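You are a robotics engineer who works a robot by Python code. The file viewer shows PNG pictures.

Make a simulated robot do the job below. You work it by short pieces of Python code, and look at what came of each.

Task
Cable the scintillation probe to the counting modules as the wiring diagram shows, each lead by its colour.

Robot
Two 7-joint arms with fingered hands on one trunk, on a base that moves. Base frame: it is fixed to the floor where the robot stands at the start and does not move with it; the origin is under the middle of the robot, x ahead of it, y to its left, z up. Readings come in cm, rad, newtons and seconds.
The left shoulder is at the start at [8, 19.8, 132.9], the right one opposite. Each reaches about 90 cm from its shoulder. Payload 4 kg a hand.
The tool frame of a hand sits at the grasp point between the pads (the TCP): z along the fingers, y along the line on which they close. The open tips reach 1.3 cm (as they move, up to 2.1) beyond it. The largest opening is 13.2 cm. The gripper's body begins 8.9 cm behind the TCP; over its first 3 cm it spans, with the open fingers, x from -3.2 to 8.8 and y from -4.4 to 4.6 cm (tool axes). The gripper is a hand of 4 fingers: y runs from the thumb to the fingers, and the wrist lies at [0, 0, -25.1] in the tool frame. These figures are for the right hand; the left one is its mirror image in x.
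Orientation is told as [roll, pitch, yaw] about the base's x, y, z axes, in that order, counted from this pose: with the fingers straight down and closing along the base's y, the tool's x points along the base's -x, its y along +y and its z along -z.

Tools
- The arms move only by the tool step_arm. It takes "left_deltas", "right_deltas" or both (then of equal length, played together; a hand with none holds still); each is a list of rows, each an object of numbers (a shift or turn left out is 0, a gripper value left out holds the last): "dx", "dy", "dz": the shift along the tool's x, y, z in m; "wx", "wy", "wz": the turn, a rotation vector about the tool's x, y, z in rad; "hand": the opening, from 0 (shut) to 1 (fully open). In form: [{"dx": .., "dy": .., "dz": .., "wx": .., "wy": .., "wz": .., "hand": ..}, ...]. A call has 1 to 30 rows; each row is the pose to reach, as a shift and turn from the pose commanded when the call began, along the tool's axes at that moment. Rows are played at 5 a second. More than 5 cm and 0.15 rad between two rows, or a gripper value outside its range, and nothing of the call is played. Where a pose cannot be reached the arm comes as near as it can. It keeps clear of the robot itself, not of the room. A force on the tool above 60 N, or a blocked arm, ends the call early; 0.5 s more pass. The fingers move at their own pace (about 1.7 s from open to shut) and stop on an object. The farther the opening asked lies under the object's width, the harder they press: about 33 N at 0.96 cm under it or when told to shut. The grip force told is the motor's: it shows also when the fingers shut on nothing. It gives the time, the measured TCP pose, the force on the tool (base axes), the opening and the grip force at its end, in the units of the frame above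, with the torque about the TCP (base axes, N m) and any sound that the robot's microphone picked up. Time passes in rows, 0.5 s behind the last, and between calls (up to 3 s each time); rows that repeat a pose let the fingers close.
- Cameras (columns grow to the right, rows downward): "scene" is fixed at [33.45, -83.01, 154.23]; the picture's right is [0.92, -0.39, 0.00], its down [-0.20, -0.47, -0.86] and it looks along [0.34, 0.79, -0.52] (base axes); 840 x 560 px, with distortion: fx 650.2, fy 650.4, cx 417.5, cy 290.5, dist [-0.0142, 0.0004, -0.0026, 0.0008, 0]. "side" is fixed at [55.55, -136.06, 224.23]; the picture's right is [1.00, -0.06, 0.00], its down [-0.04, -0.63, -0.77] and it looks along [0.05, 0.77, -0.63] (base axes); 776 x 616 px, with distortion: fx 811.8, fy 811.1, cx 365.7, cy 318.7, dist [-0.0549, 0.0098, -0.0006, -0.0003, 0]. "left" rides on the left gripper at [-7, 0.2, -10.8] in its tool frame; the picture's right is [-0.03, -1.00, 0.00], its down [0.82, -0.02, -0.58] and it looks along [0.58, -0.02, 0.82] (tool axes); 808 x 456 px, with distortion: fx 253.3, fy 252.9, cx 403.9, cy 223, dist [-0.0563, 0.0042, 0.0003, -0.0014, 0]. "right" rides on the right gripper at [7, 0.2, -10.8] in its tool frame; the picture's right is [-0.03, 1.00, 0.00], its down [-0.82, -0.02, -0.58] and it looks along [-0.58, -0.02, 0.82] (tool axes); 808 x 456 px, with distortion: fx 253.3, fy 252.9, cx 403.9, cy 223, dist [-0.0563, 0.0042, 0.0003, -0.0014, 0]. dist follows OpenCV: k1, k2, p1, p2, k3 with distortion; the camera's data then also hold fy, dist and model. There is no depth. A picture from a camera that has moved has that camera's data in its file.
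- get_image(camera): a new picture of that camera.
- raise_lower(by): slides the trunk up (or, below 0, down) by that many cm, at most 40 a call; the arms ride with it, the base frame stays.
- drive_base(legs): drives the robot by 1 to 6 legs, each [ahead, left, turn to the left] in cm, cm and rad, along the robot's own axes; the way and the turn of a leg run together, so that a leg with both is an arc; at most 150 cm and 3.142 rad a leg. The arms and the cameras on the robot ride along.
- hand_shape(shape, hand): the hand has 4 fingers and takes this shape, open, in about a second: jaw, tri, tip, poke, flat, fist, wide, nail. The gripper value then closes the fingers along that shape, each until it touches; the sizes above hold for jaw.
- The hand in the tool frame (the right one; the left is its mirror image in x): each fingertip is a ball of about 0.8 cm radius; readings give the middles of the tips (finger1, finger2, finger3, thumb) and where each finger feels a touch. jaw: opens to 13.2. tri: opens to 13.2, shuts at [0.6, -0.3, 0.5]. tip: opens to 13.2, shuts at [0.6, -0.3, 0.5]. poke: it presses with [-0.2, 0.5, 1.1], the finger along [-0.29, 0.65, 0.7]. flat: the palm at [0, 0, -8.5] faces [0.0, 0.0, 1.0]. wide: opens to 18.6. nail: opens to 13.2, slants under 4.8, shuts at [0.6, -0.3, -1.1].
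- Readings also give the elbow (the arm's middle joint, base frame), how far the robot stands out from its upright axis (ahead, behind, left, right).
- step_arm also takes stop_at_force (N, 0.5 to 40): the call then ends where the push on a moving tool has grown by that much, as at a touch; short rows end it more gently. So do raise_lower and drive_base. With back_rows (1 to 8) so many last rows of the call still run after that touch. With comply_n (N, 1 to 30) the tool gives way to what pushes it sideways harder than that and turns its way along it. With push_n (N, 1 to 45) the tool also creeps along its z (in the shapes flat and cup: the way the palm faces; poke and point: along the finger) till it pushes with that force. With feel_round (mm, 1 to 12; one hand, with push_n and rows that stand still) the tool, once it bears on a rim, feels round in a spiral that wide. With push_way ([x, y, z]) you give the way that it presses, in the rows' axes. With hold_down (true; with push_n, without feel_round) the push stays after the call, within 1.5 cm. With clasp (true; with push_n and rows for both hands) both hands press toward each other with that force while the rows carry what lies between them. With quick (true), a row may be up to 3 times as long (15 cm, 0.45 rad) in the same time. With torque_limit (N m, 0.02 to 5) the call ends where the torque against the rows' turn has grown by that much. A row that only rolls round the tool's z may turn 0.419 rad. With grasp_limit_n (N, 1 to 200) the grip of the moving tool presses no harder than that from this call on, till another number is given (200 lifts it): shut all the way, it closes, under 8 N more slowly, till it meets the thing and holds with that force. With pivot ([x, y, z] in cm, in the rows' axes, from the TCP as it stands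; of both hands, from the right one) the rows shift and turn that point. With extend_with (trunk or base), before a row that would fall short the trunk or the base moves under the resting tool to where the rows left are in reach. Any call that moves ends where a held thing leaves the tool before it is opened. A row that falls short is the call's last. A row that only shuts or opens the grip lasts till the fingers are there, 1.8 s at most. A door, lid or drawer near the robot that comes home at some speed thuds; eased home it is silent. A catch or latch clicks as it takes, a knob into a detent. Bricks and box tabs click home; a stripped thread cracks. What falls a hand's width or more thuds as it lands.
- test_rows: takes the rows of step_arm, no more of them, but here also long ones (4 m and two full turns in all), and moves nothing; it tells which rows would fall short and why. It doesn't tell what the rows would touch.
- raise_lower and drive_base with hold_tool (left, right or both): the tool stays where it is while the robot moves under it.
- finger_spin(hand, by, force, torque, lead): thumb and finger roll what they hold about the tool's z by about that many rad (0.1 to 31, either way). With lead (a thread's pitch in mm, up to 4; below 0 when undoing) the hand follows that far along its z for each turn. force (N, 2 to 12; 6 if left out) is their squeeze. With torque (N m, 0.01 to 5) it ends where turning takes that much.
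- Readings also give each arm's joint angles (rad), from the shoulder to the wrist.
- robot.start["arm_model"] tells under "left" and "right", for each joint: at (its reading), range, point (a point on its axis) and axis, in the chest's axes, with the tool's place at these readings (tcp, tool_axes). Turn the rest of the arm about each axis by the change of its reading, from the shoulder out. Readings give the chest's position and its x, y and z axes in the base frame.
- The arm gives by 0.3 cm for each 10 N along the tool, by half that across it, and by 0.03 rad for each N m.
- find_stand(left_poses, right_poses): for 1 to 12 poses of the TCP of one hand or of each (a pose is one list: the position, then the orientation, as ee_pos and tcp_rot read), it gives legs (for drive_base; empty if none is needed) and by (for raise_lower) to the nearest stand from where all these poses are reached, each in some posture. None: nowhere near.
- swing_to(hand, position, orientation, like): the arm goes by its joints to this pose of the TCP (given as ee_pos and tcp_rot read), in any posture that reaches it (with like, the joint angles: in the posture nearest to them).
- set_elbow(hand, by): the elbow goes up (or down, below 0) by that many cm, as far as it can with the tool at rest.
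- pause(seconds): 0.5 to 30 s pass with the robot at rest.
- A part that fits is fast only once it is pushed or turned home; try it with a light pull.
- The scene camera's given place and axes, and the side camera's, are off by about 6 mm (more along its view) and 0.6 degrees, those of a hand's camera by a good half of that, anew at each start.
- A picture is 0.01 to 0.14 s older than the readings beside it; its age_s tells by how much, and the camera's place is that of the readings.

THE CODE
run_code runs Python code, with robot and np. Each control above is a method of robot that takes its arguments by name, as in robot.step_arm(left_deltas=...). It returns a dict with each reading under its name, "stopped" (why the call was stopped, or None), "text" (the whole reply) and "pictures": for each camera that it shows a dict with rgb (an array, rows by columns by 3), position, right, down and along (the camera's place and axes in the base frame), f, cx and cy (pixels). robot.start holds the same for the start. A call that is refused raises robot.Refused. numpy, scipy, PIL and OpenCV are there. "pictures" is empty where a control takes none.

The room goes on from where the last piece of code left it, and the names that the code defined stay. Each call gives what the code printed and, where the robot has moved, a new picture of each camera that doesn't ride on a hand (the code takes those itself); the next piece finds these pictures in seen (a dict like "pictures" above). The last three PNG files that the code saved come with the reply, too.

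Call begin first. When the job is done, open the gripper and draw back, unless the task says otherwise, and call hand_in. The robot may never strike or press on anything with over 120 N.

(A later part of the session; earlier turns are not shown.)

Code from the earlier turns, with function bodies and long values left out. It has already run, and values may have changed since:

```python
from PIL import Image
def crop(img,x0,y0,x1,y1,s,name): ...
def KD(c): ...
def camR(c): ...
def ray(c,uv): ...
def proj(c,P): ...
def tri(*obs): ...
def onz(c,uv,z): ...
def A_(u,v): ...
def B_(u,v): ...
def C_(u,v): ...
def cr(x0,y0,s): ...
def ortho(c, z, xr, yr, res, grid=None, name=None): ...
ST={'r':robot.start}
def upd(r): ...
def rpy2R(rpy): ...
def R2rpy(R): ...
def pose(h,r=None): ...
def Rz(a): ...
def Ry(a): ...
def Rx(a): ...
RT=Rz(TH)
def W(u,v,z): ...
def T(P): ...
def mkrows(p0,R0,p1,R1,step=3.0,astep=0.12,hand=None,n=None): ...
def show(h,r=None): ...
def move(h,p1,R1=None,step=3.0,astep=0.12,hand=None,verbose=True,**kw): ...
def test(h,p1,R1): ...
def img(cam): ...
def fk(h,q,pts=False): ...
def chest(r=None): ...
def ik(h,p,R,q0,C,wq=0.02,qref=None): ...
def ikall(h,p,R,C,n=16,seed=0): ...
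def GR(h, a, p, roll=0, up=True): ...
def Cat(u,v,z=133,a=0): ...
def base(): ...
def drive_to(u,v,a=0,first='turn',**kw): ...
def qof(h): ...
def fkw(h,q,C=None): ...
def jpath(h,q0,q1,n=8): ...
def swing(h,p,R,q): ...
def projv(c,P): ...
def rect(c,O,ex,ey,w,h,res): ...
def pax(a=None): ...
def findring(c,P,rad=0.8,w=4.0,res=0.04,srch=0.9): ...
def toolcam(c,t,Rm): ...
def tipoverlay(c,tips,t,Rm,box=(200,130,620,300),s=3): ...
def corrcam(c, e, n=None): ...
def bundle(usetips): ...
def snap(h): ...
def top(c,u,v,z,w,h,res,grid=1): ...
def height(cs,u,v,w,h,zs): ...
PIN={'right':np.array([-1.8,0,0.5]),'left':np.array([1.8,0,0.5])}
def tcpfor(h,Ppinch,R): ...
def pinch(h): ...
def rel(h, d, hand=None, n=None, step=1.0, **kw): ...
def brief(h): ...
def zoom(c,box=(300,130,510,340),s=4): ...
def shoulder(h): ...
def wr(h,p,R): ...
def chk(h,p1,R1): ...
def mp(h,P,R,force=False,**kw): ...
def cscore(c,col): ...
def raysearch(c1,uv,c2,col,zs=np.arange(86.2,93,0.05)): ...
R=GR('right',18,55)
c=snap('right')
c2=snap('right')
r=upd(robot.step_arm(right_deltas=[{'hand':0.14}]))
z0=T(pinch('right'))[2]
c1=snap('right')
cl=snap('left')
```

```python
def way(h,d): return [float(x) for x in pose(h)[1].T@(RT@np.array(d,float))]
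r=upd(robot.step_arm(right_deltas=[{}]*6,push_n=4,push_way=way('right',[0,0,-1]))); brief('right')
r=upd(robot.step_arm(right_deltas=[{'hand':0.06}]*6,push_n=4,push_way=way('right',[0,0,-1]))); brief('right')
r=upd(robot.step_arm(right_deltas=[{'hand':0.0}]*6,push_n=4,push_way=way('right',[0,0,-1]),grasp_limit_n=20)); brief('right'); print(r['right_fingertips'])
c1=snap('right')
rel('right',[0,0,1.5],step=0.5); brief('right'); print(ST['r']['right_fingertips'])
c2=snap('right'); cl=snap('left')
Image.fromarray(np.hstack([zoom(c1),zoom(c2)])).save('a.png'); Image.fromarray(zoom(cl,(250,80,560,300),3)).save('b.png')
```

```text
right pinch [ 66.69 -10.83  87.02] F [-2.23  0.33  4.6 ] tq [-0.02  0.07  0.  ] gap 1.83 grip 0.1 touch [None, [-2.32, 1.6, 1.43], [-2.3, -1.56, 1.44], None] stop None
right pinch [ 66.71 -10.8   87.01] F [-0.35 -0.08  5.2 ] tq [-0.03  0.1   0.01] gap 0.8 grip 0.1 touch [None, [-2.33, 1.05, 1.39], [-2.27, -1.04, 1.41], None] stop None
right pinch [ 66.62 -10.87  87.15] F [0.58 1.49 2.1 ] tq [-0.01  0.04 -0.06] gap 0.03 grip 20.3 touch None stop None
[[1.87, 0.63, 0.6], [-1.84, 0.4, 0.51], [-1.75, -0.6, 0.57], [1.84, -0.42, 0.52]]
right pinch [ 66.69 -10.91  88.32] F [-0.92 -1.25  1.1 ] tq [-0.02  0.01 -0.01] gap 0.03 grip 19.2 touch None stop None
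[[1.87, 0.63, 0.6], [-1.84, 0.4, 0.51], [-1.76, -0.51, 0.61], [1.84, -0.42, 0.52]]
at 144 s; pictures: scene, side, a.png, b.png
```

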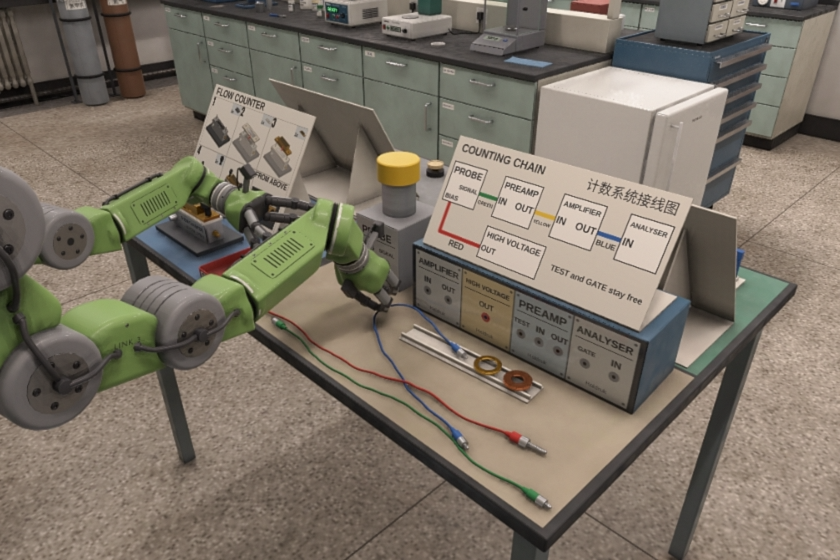

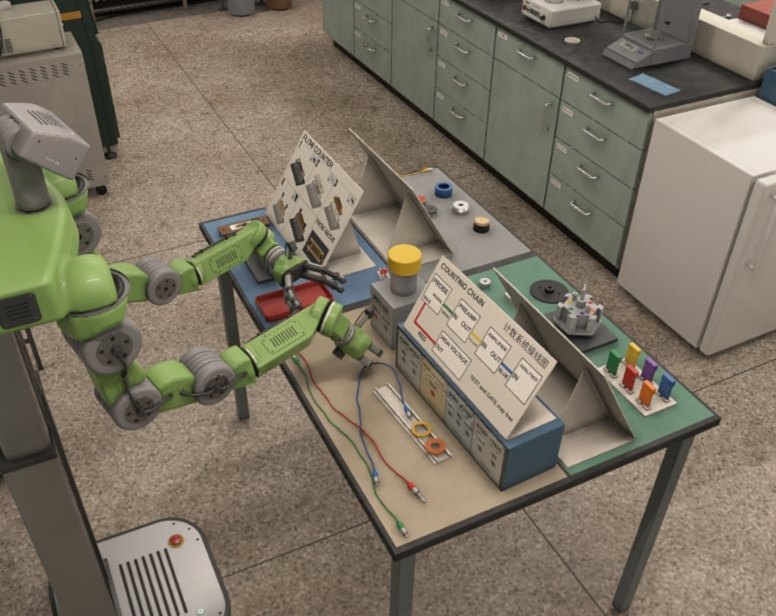

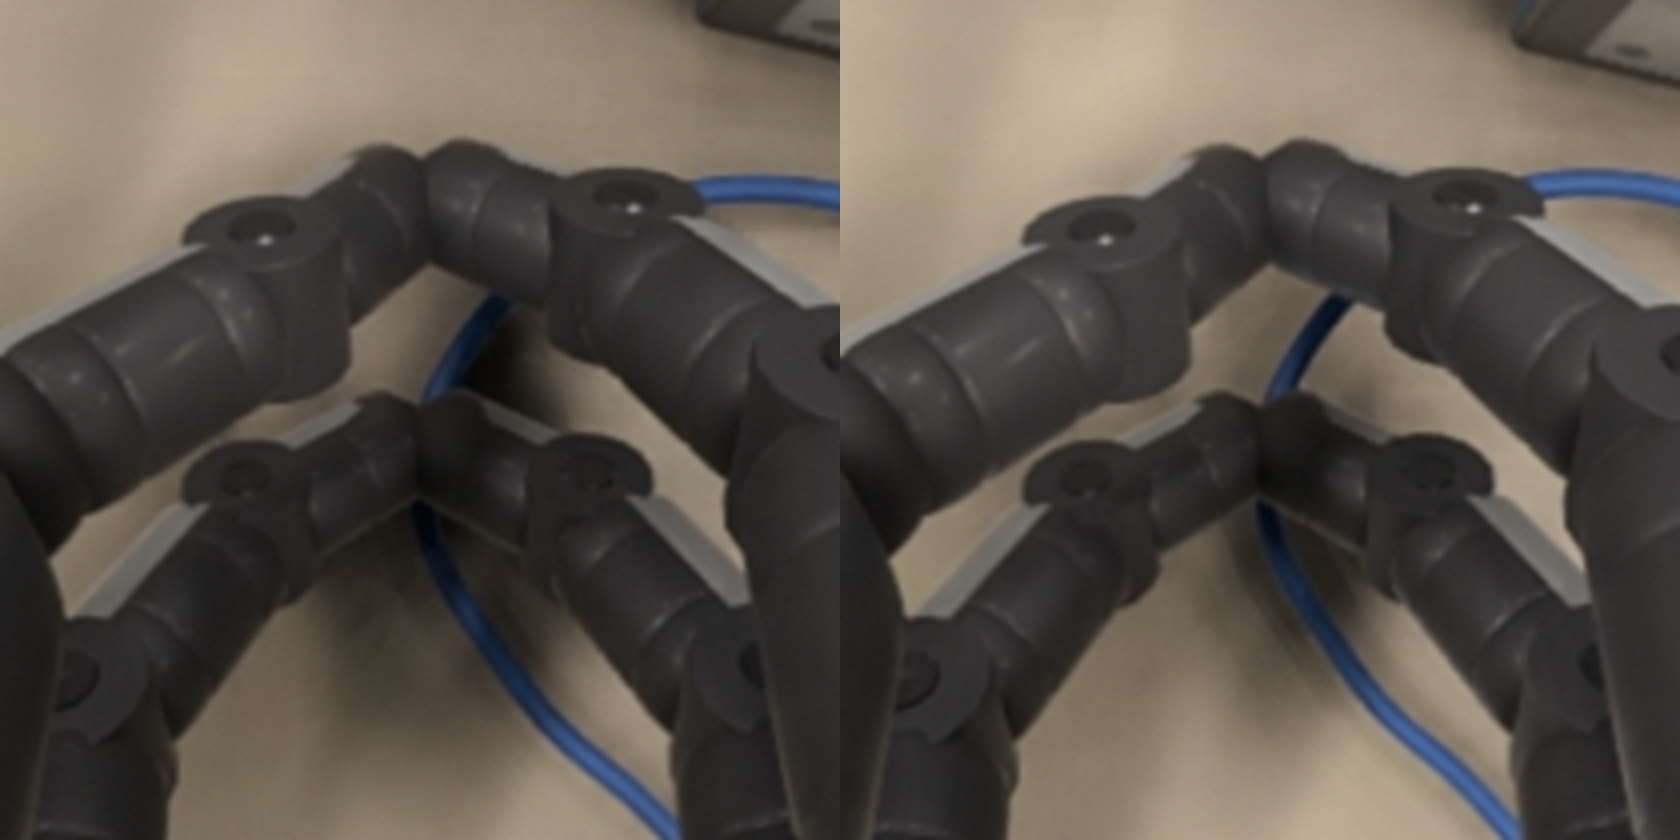

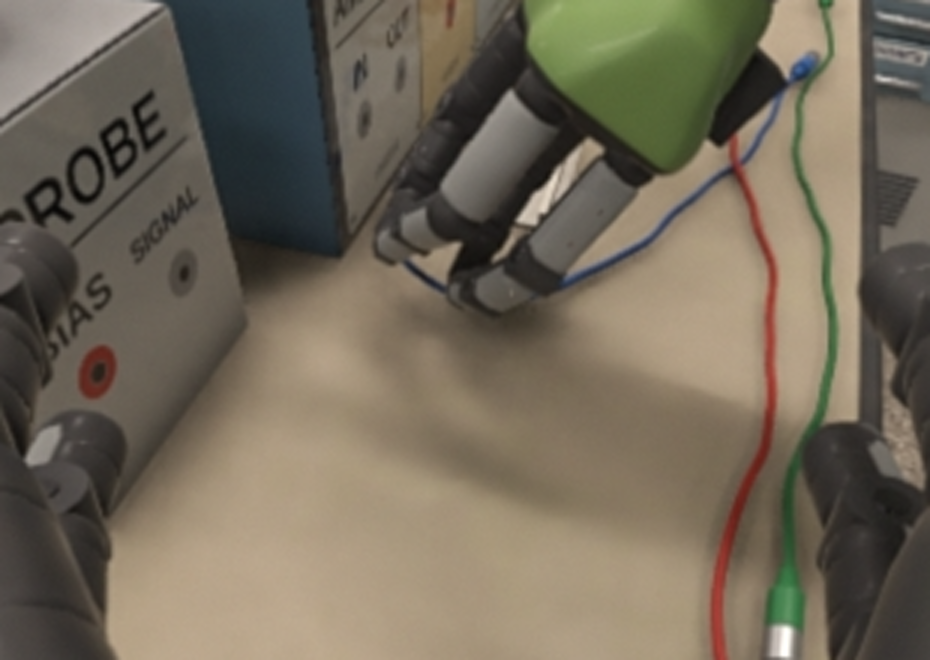

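```python
mp('right',(66,-10,91.5),R,step=0.6)
c2=snap('right'); cl=snap('left')
Image.fromarray(c2['rgb']).save('a.png'); Image.fromarray(zoom(cl,(250,60,560,300),3)).save('b.png')
```

```text
right pinch [ 66.02 -10.02  91.71] F [-0.38  0.68 -0.3 ] tq [ 0.02 -0.02 -0.04] gap 0.03 grip 20.2 touch None stop None
    q [-0.267, 0.073, 1.091, 0.607, 0.414, -1.368, 1.906] reach 49 54
at 148 s; pictures: scene, side, a.png, b.png
```

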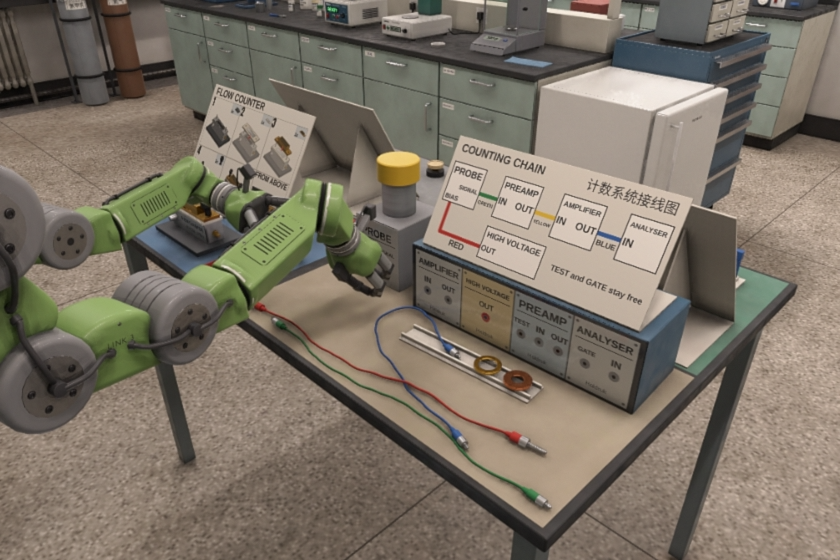

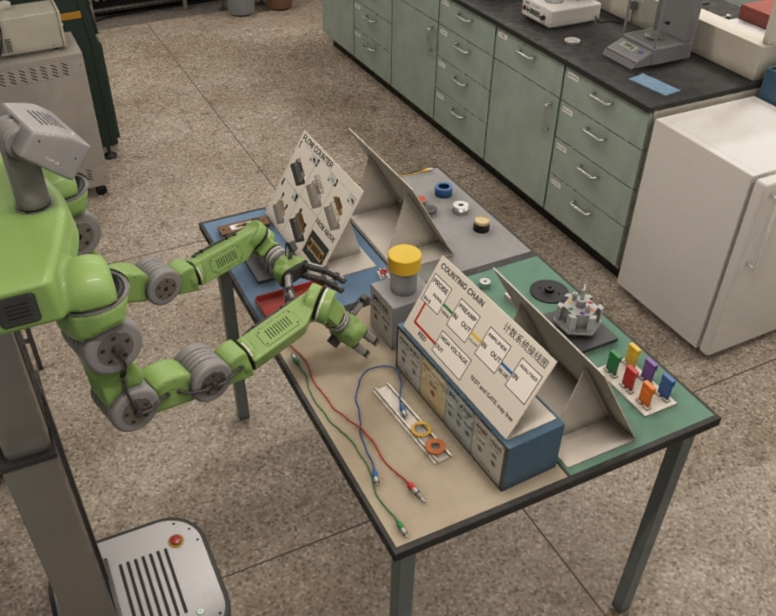

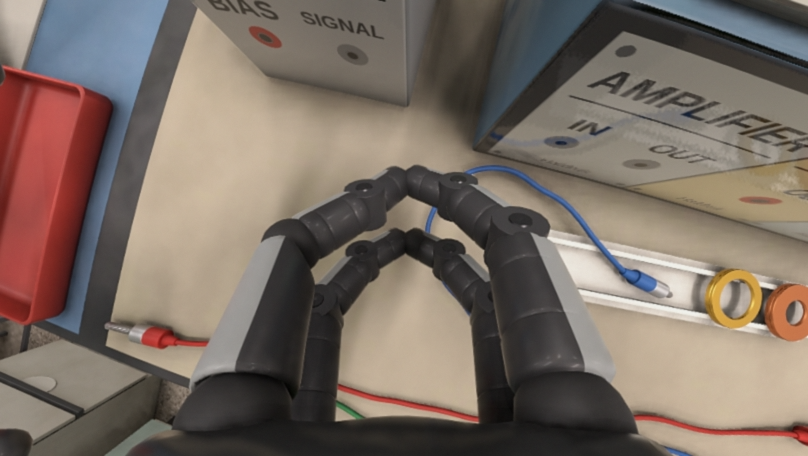

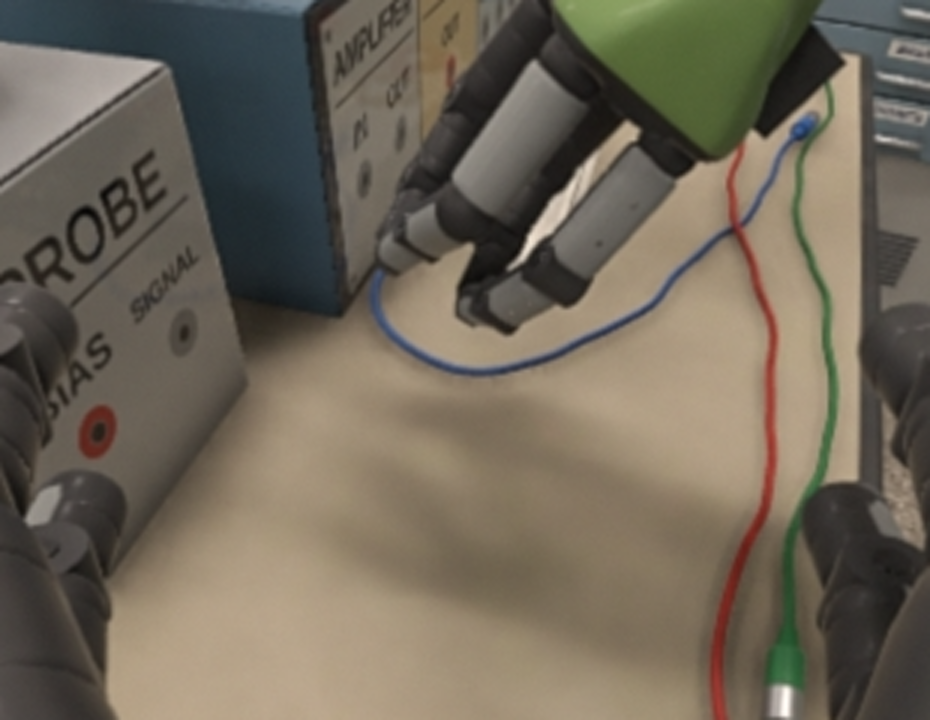

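```python
mp('right',(62,-19,96),GR('right',5,40),hand=1.0)
upd(robot.step_arm(right_deltas=[{'hand':1.0}]))
c=snap('right'); cl=snap('left')
Image.fromarray(top(c,64,-19,86.4,30,22,0.025,2)).save('a.png')
```

```text
right pinch [ 61.74 -19.02  96.01] F [ 0.89  0.62 -0.6 ] tq [ 0.02 -0.02  0.04] gap 13.15 grip 0.0 touch None stop None
    q [-0.166, -0.454, 1.3, 1.042, 0.264, -1.194, 1.988] reach 38 52
at 152 s; pictures: scene, side, a.png
```

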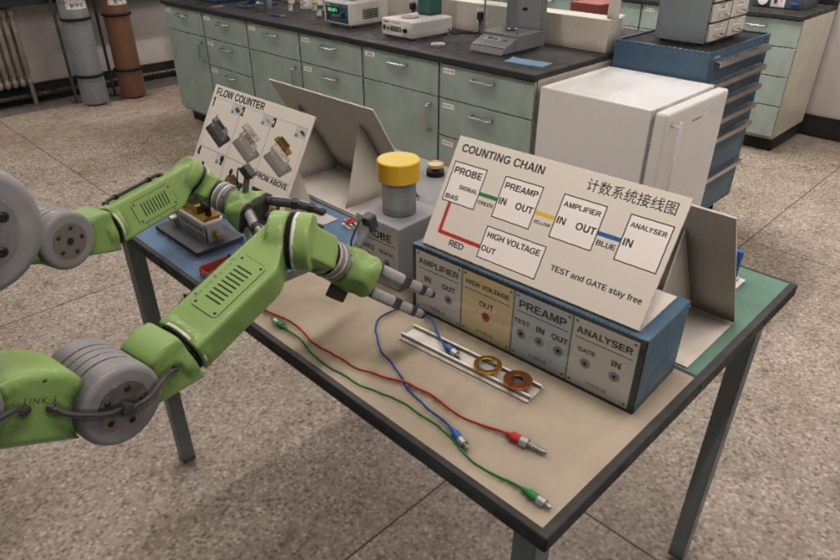

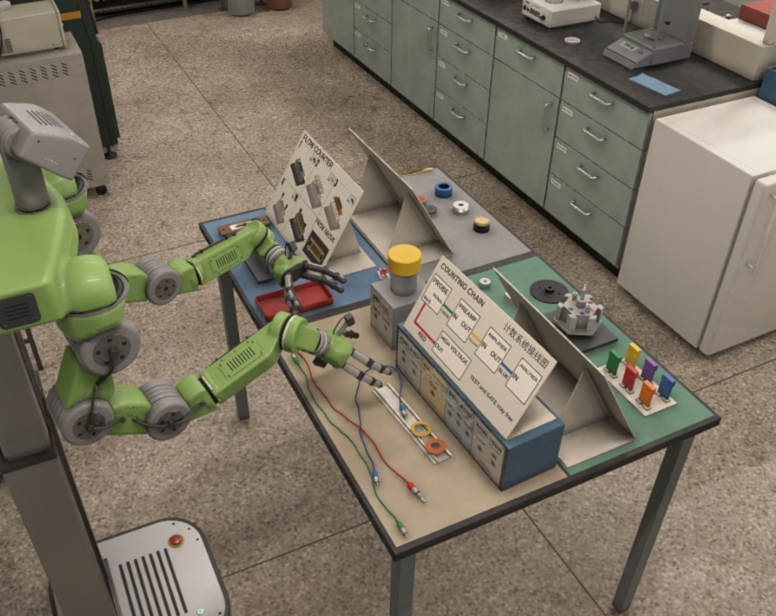

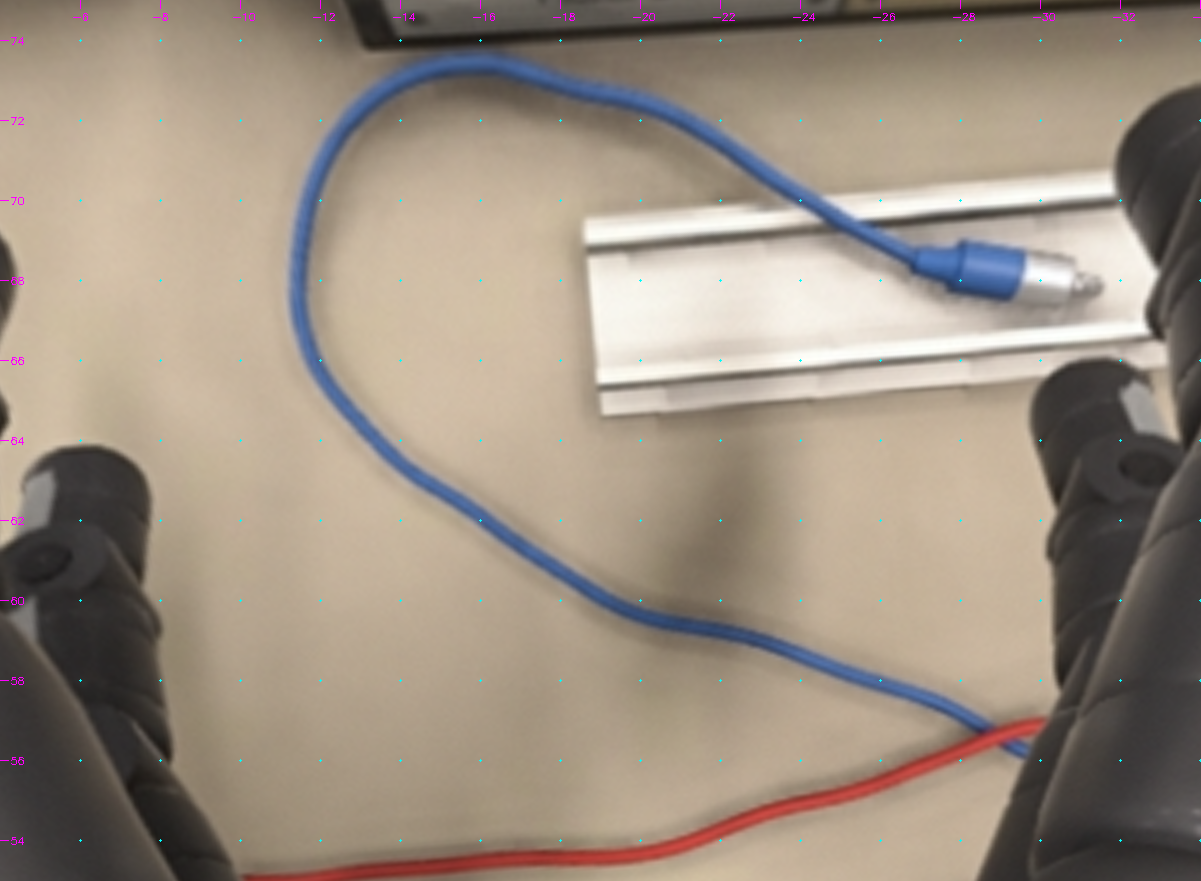

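```python
mp('left',(58,20,104),GR('left',-55,20),hand=1.0)
R=GR('right',0,55)
mp('right',(67,-11.4,92),R,hand=0.0,grasp_limit_n=10)
upd(robot.step_arm(right_deltas=[{'hand':0.0}]))
mp('right',(68.1,-11.4,88.2),R,step=1.0,stop_at_force=3)
c=snap('right')
Image.fromarray(top(c,68,-11.4,86.35,12,9,0.012)).save('a.png')
```

```text
left pinch [ 58.06  19.95 104.07] F [-0.3  -0.21 -0.4 ] tq [-0.01  0.04  0.  ] gap 12.9 grip 0.0 touch None stop None
    q [0.609, -0.003, 1.052, 0.805, 1.923, -2.044, 0.953] reach 47 55
right pinch [ 67.13 -11.6   91.89] F [-0.72  0.07 -0.8 ] tq [-0.02 -0.   -0.01] gap 8.3 grip 0.1 touch None stop None
    q [-0.312, 0.127, 1.075, 0.545, 0.188, -1.37, 2.299] reach 38 53
right pinch [ 67.89 -11.36  88.1 ] F [ 0.54 -0.53 -0.5 ] tq [-0.01  0.03  0.02] gap 0.0 grip 9.8 touch None stop None
    q [-0.309, 0.199, 0.958, 0.496, 0.154, -1.264, 2.271] reach 50 55
at 160 s; pictures: scene, side, a.png
```

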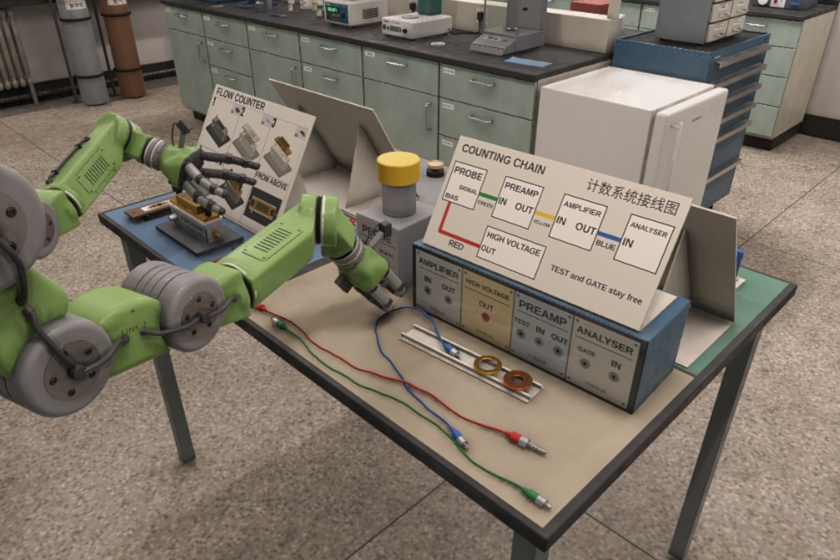

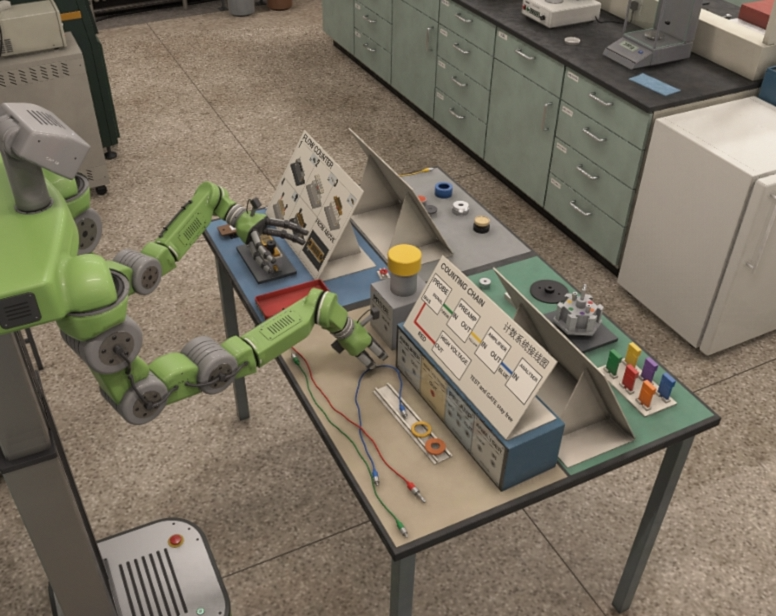

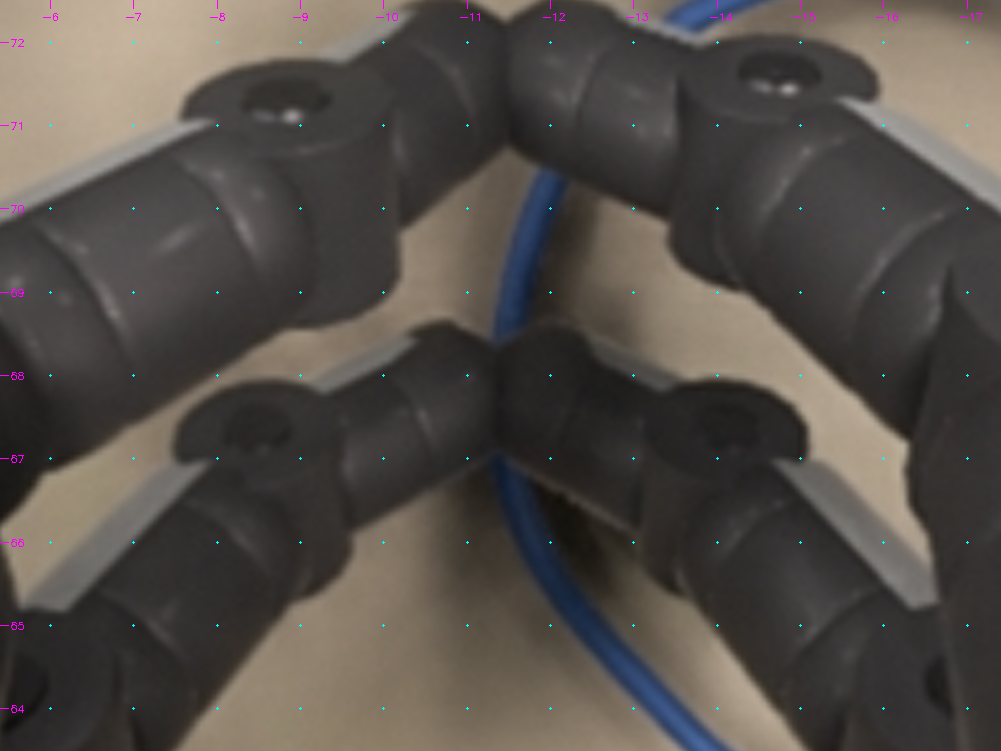

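```python
mp('right',(68.0,-11.4,86.7),R,step=0.15,stop_at_force=2.0)
r=rel('right',[-2.0,7,0],step=0.5,push_n=3,push_way=way('right',[0,0,-1])); brief('right')
c=snap('right'); cl=snap('left')
Image.fromarray(np.vstack([c['rgb'],cl['rgb']])).save('a.png')
```

```text
right pinch [ 68.16 -11.39  86.97] F [ 0.09 -0.04 -0.2 ] tq [-0.02  0.02  0.  ] gap 0.0 grip 10.0 touch None stop stopped in row 10 (right hand): the force on the tool changed by as much as was asked; the commanded pose now lies on the row's line, as far along as the tool got
   >> ["stopped in row 10 (right hand): the force on the tool changed by as much as was asked; the commanded pose now lies on the row's line, as far along as the tool got"]
    q [-0.307, 0.213, 0.927, 0.485, 0.14, -1.229, 2.265] reach 51 56
right pinch [66.1  -4.28 86.98] F [ 0.52 -2.24  3.4 ] tq [-0.05 -0.04  0.02] gap 0.0 grip 10.0 touch None stop None
at 168 s; pictures: scene, side, a.png
```

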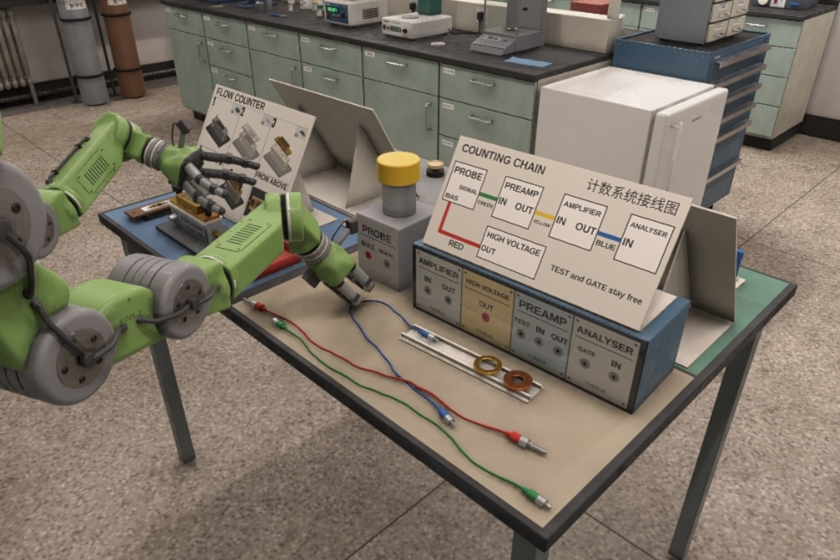

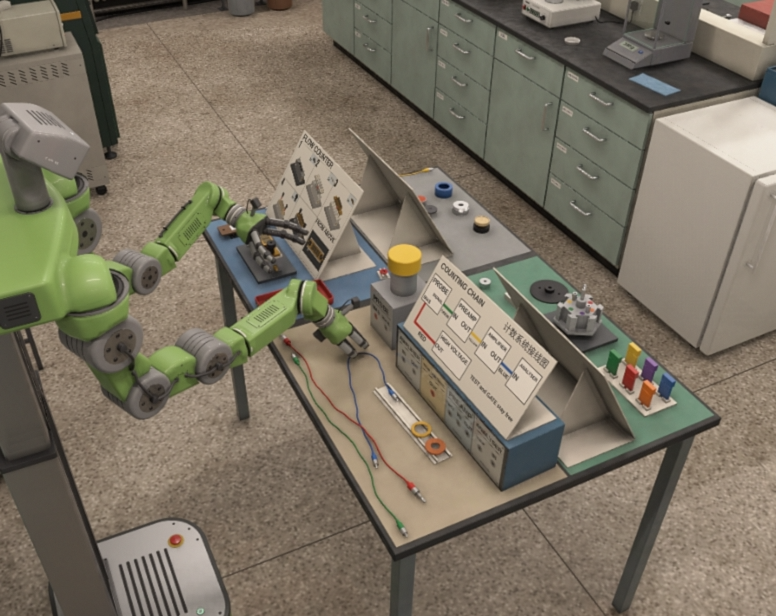

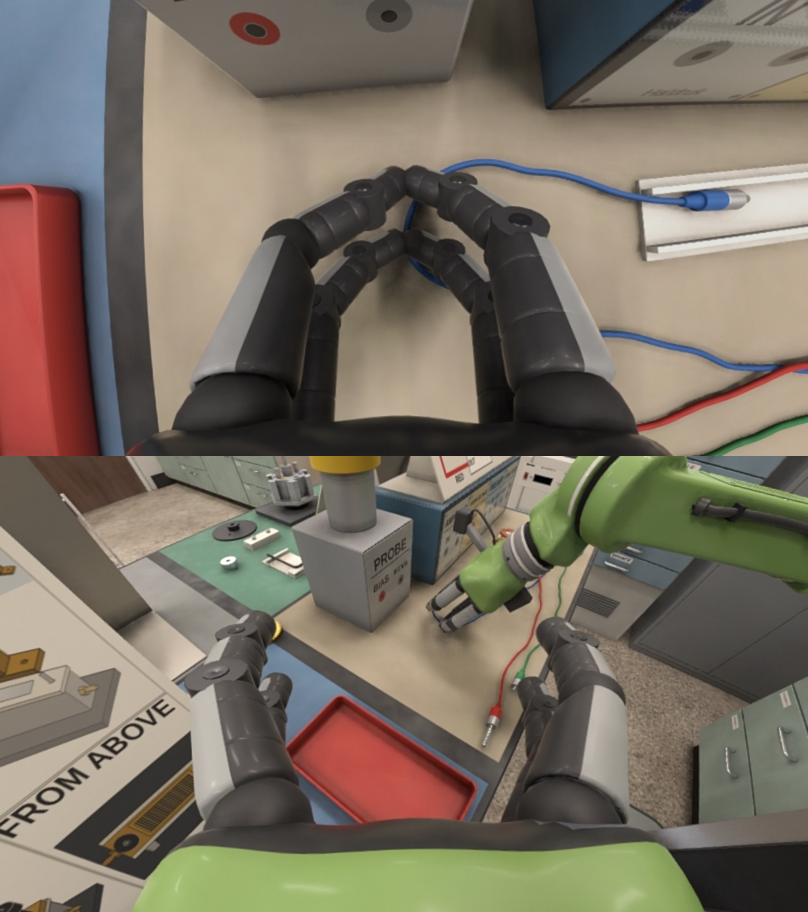

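```python
r=rel('right',[-3.5,9,0],step=0.5,push_n=3,push_way=way('right',[0,0,-1])); brief('right')
rel('right',[0,0,4],step=1.0); brief('right')
mp('right',(60,-14,99),GR('right',5,35),hand=1.0)
upd(robot.step_arm(right_deltas=[{'hand':1.0}]))
c=snap('right')
Image.fromarray(top(c,60,-14,86.6,56,30,0.04,2)).save('a.png')
```

```text
right pinch [62.63  4.61 87.08] F [ 0.48 -1.8   3.1 ] tq [-0.06 -0.03  0.02] gap 0.0 grip 9.7 touch None stop None
right pinch [62.63  4.66 91.03] F [-0.82  0.1   0.4 ] tq [ 0.03 -0.    0.02] gap 0.0 grip 9.9 touch None stop None
right pinch [ 60.07 -14.04  98.92] F [-0.28  0.11  0.1 ] tq [-0.01 -0.01  0.  ] gap 13.13 grip 0.0 touch None stop None
    q [-0.312, -0.564, 1.361, 1.121, 0.098, -1.143, 2.133] reach 36 56
at 179 s; pictures: scene, side, a.png
```

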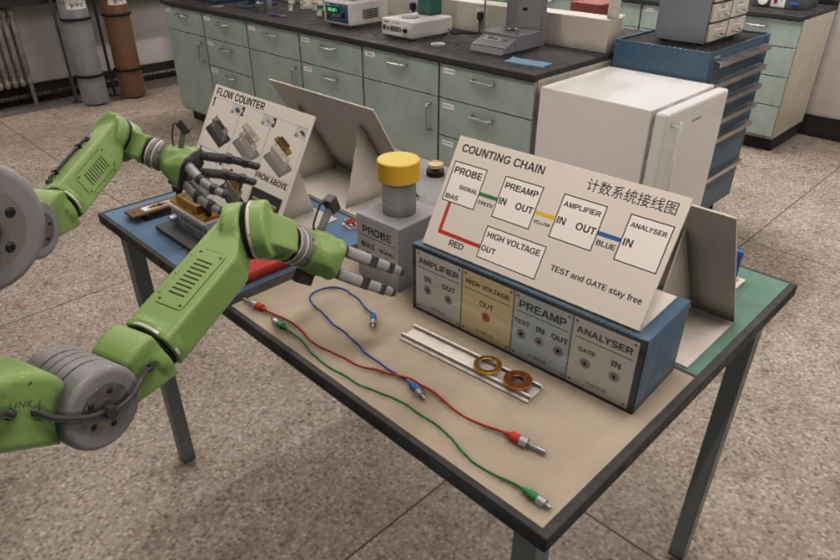

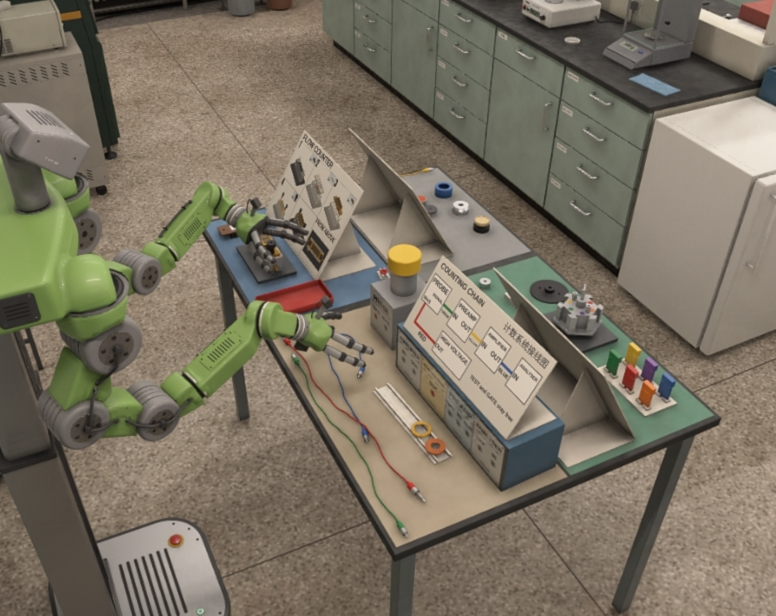

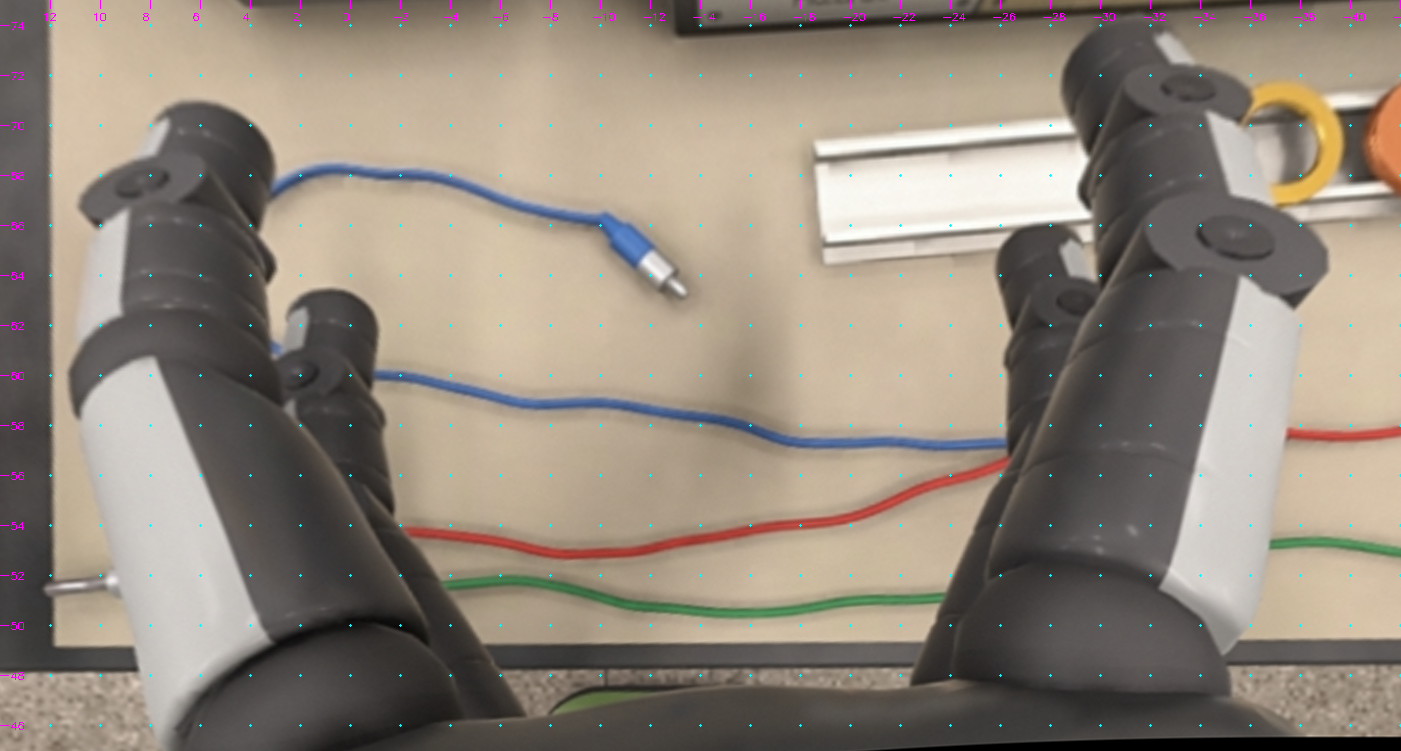

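```python
r=drive_to(5,-3,0,hold_tool='both'); show('left'); show('right')
R=GR('right',20,60)
mp('right',(62,-12,98),R,hand=0.3)
r=upd(robot.hand_shape(shape='nail',hand='right'))
r=upd(robot.step_arm(right_deltas=[{'hand':0.17}])); print(r['right_fingertips'],r['right_finger_gap'])
PIN['right']=np.array([-1.8,0,-1.1])
R=GR('right',45,90)
print(test('right',tcpfor('right',W(64,-12,92),R),R))
```

```text
base [ 4.62 -2.41] -0.2724489186987893 None [61.3, 27.5, 47.1, 29.4]
left uvz [ 58.17  19.88 105.84] rpy [-0.002, -1.226, -0.588] F(uvz) [-0.25 -0.65  0.1 ] gap 12.9 grip 0.1 q [0.616, -0.375, 1.225, 1.068, 1.957, -2.087, 1.037] elb [ 20.04  22.12 107.24] stopped None
right uvz [ 60.42 -14.03 100.57] rpy [-0.008, 0.962, -2.683] F(uvz) [0.87 0.3  0.9 ] gap 13.13 grip 0.0 q [-0.243, -0.908, 1.403, 1.422, 0.162, -1.131, 2.051] elb [ 10.65 -22.85 108.32] stopped None
right pinch [ 62.21 -11.91  98.13] F [-0.26  0.42  0.  ] tq [-0.01  0.03 -0.02] gap 5.78 grip 0.1 touch None stop None
    q [-0.176, -0.44, 1.581, 0.833, 0.623, -1.749, 1.95] reach 28 40
[[1.81, 1.79, -1.07], [-1.77, 1.75, -1.15], [-1.82, -1.78, -1.1], [1.79, -1.92, -1.11]] 2.13
every row is in reach
right fingertips at the last pose, as now bent (base frame): [[67.1, 14.6, 92.0], [65.6, 11.3, 92.0], [62.3, 12.8, 92.0], [63.7, 16.1, 92.0]]
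at 186 s; pictures: scene, side
```

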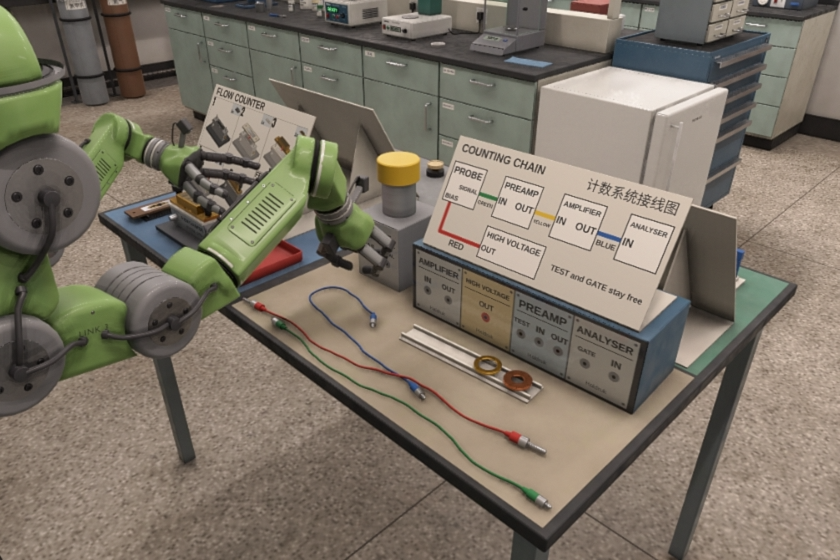

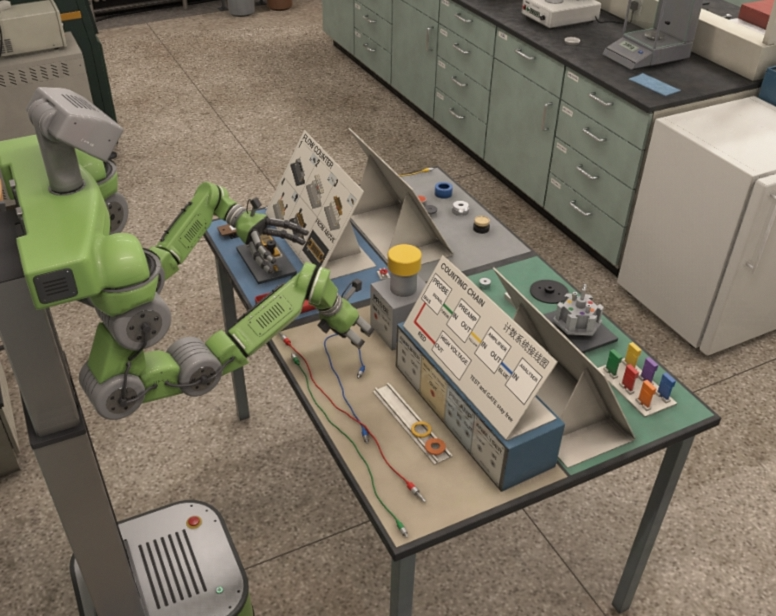

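```python
mp('right',(63.5,-12.5,93),R,step=2)
mp('right',(65,-11.3,90),R,step=1.2,stop_at_force=4)
c=snap('right')
Image.fromarray(top(c,65,-11.3,86.73,12,9,0.012)).save('a.png'); Image.fromarray(c['rgb']).save('b.png')
```

```text
right pinch [ 63.47 -12.56  93.12] F [-0.8   0.42 -0.6 ] tq [-0.02  0.02  0.  ] gap 2.13 grip 0.1 touch None stop None
    q [-0.213, 0.316, 1.14, 0.239, 0.721, -2.098, 1.716] reach 39 55
right pinch [ 65.14 -11.31  89.82] F [0.44 0.58 0.4 ] tq [ 0.02  0.   -0.01] gap 2.13 grip 0.1 touch None stop None
    q [-0.23, 0.417, 0.958, 0.239, 0.648, -1.967, 1.663] reach 53 57
at 190 s; pictures: scene, side, a.png, b.png
```

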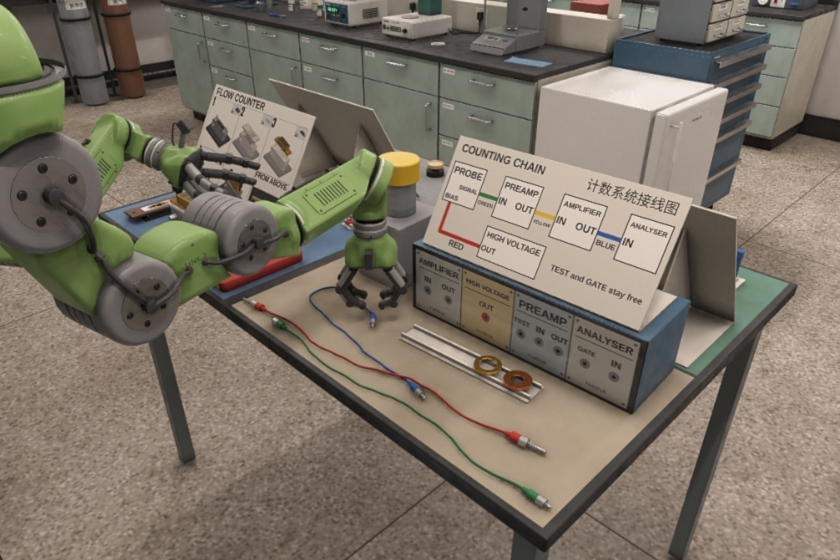

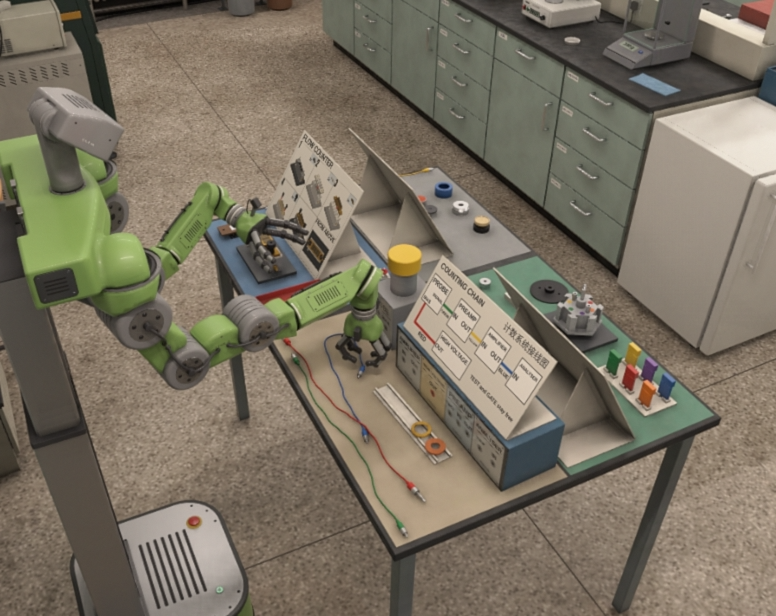

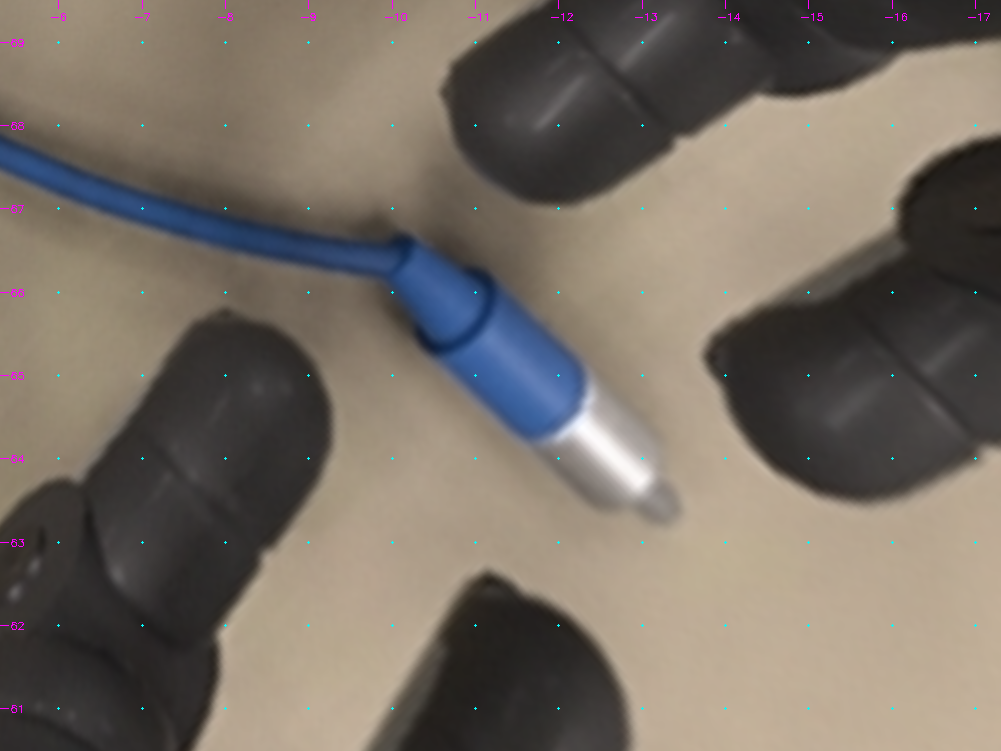

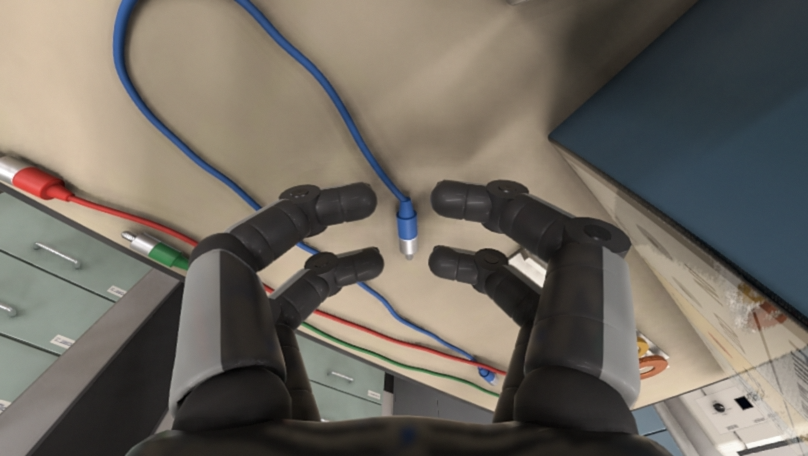

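```python
r=upd(robot.step_arm(right_deltas=[{'hand':0.27}]))
mp('right',(65.3,-11.25,87.6),R,step=0.8,stop_at_force=3)
r=upd(robot.step_arm(right_deltas=[{}]*8,push_n=3)); brief('right')
c0=snap('right')
r=upd(robot.step_arm(right_deltas=[{'hand':0.0}]*8,push_n=3,grasp_limit_n=5)); brief('right'); print(r['right_fingertips'])
c1=snap('right')
rel('right',[0,0,1.6],step=0.8); brief('right'); print(ST['r']['right_fingertips'])
c2=snap('right')
Image.fromarray(np.hstack([zoom(x,(330,150,480,330),4) for x in (c0,c1,c2)])).save('a.png')
```

```text
right pinch [ 65.29 -11.37  87.68] F [-0.03 -1.17 -0.4 ] tq [0.01 0.02 0.01] gap 3.32 grip 0.0 touch None stop None
    q [-0.23, 0.445, 0.874, 0.244, 0.613, -1.899, 1.618] reach 55 58
right pinch [ 65.34 -11.35  86.79] F [-0.25 -1.19  3.1 ] tq [-0.02  0.01  0.  ] gap 3.31 grip 0.0 touch [[1.83, 2.09, -0.28], [-1.89, 2.11, -0.33], [-1.8, -2.12, -0.28], None] stop None
right pinch [ 65.32 -11.34  86.79] F [ 1.31 -1.05  3.1 ] tq [ 0.05 -0.04  0.02] gap 0.49 grip 4.5 touch [[1.73, 0.55, -0.38], [-1.93, 0.74, -1.13], [-1.85, -0.36, -0.98], [1.79, -0.85, -0.38]] stop None
[[1.75, 0.52, -1.0], [-1.81, 1.54, -1.12], [-1.79, -1.09, -1.13], [1.72, -0.99, -0.93]]
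right pinch [ 65.2  -11.3   88.22] F [-0.48 -0.13 -1.4 ] tq [-0.01  0.    0.  ] gap 0.33 grip 5.2 touch [None, [-1.85, 0.76, -1.08], [-1.76, -0.47, -0.97], None] stop None
[[1.75, 0.52, -1.0], [-1.85, 1.37, -1.16], [-1.78, -1.07, -1.01], [1.87, -0.92, -0.96]]
at 198 s; pictures: scene, side, a.png
```

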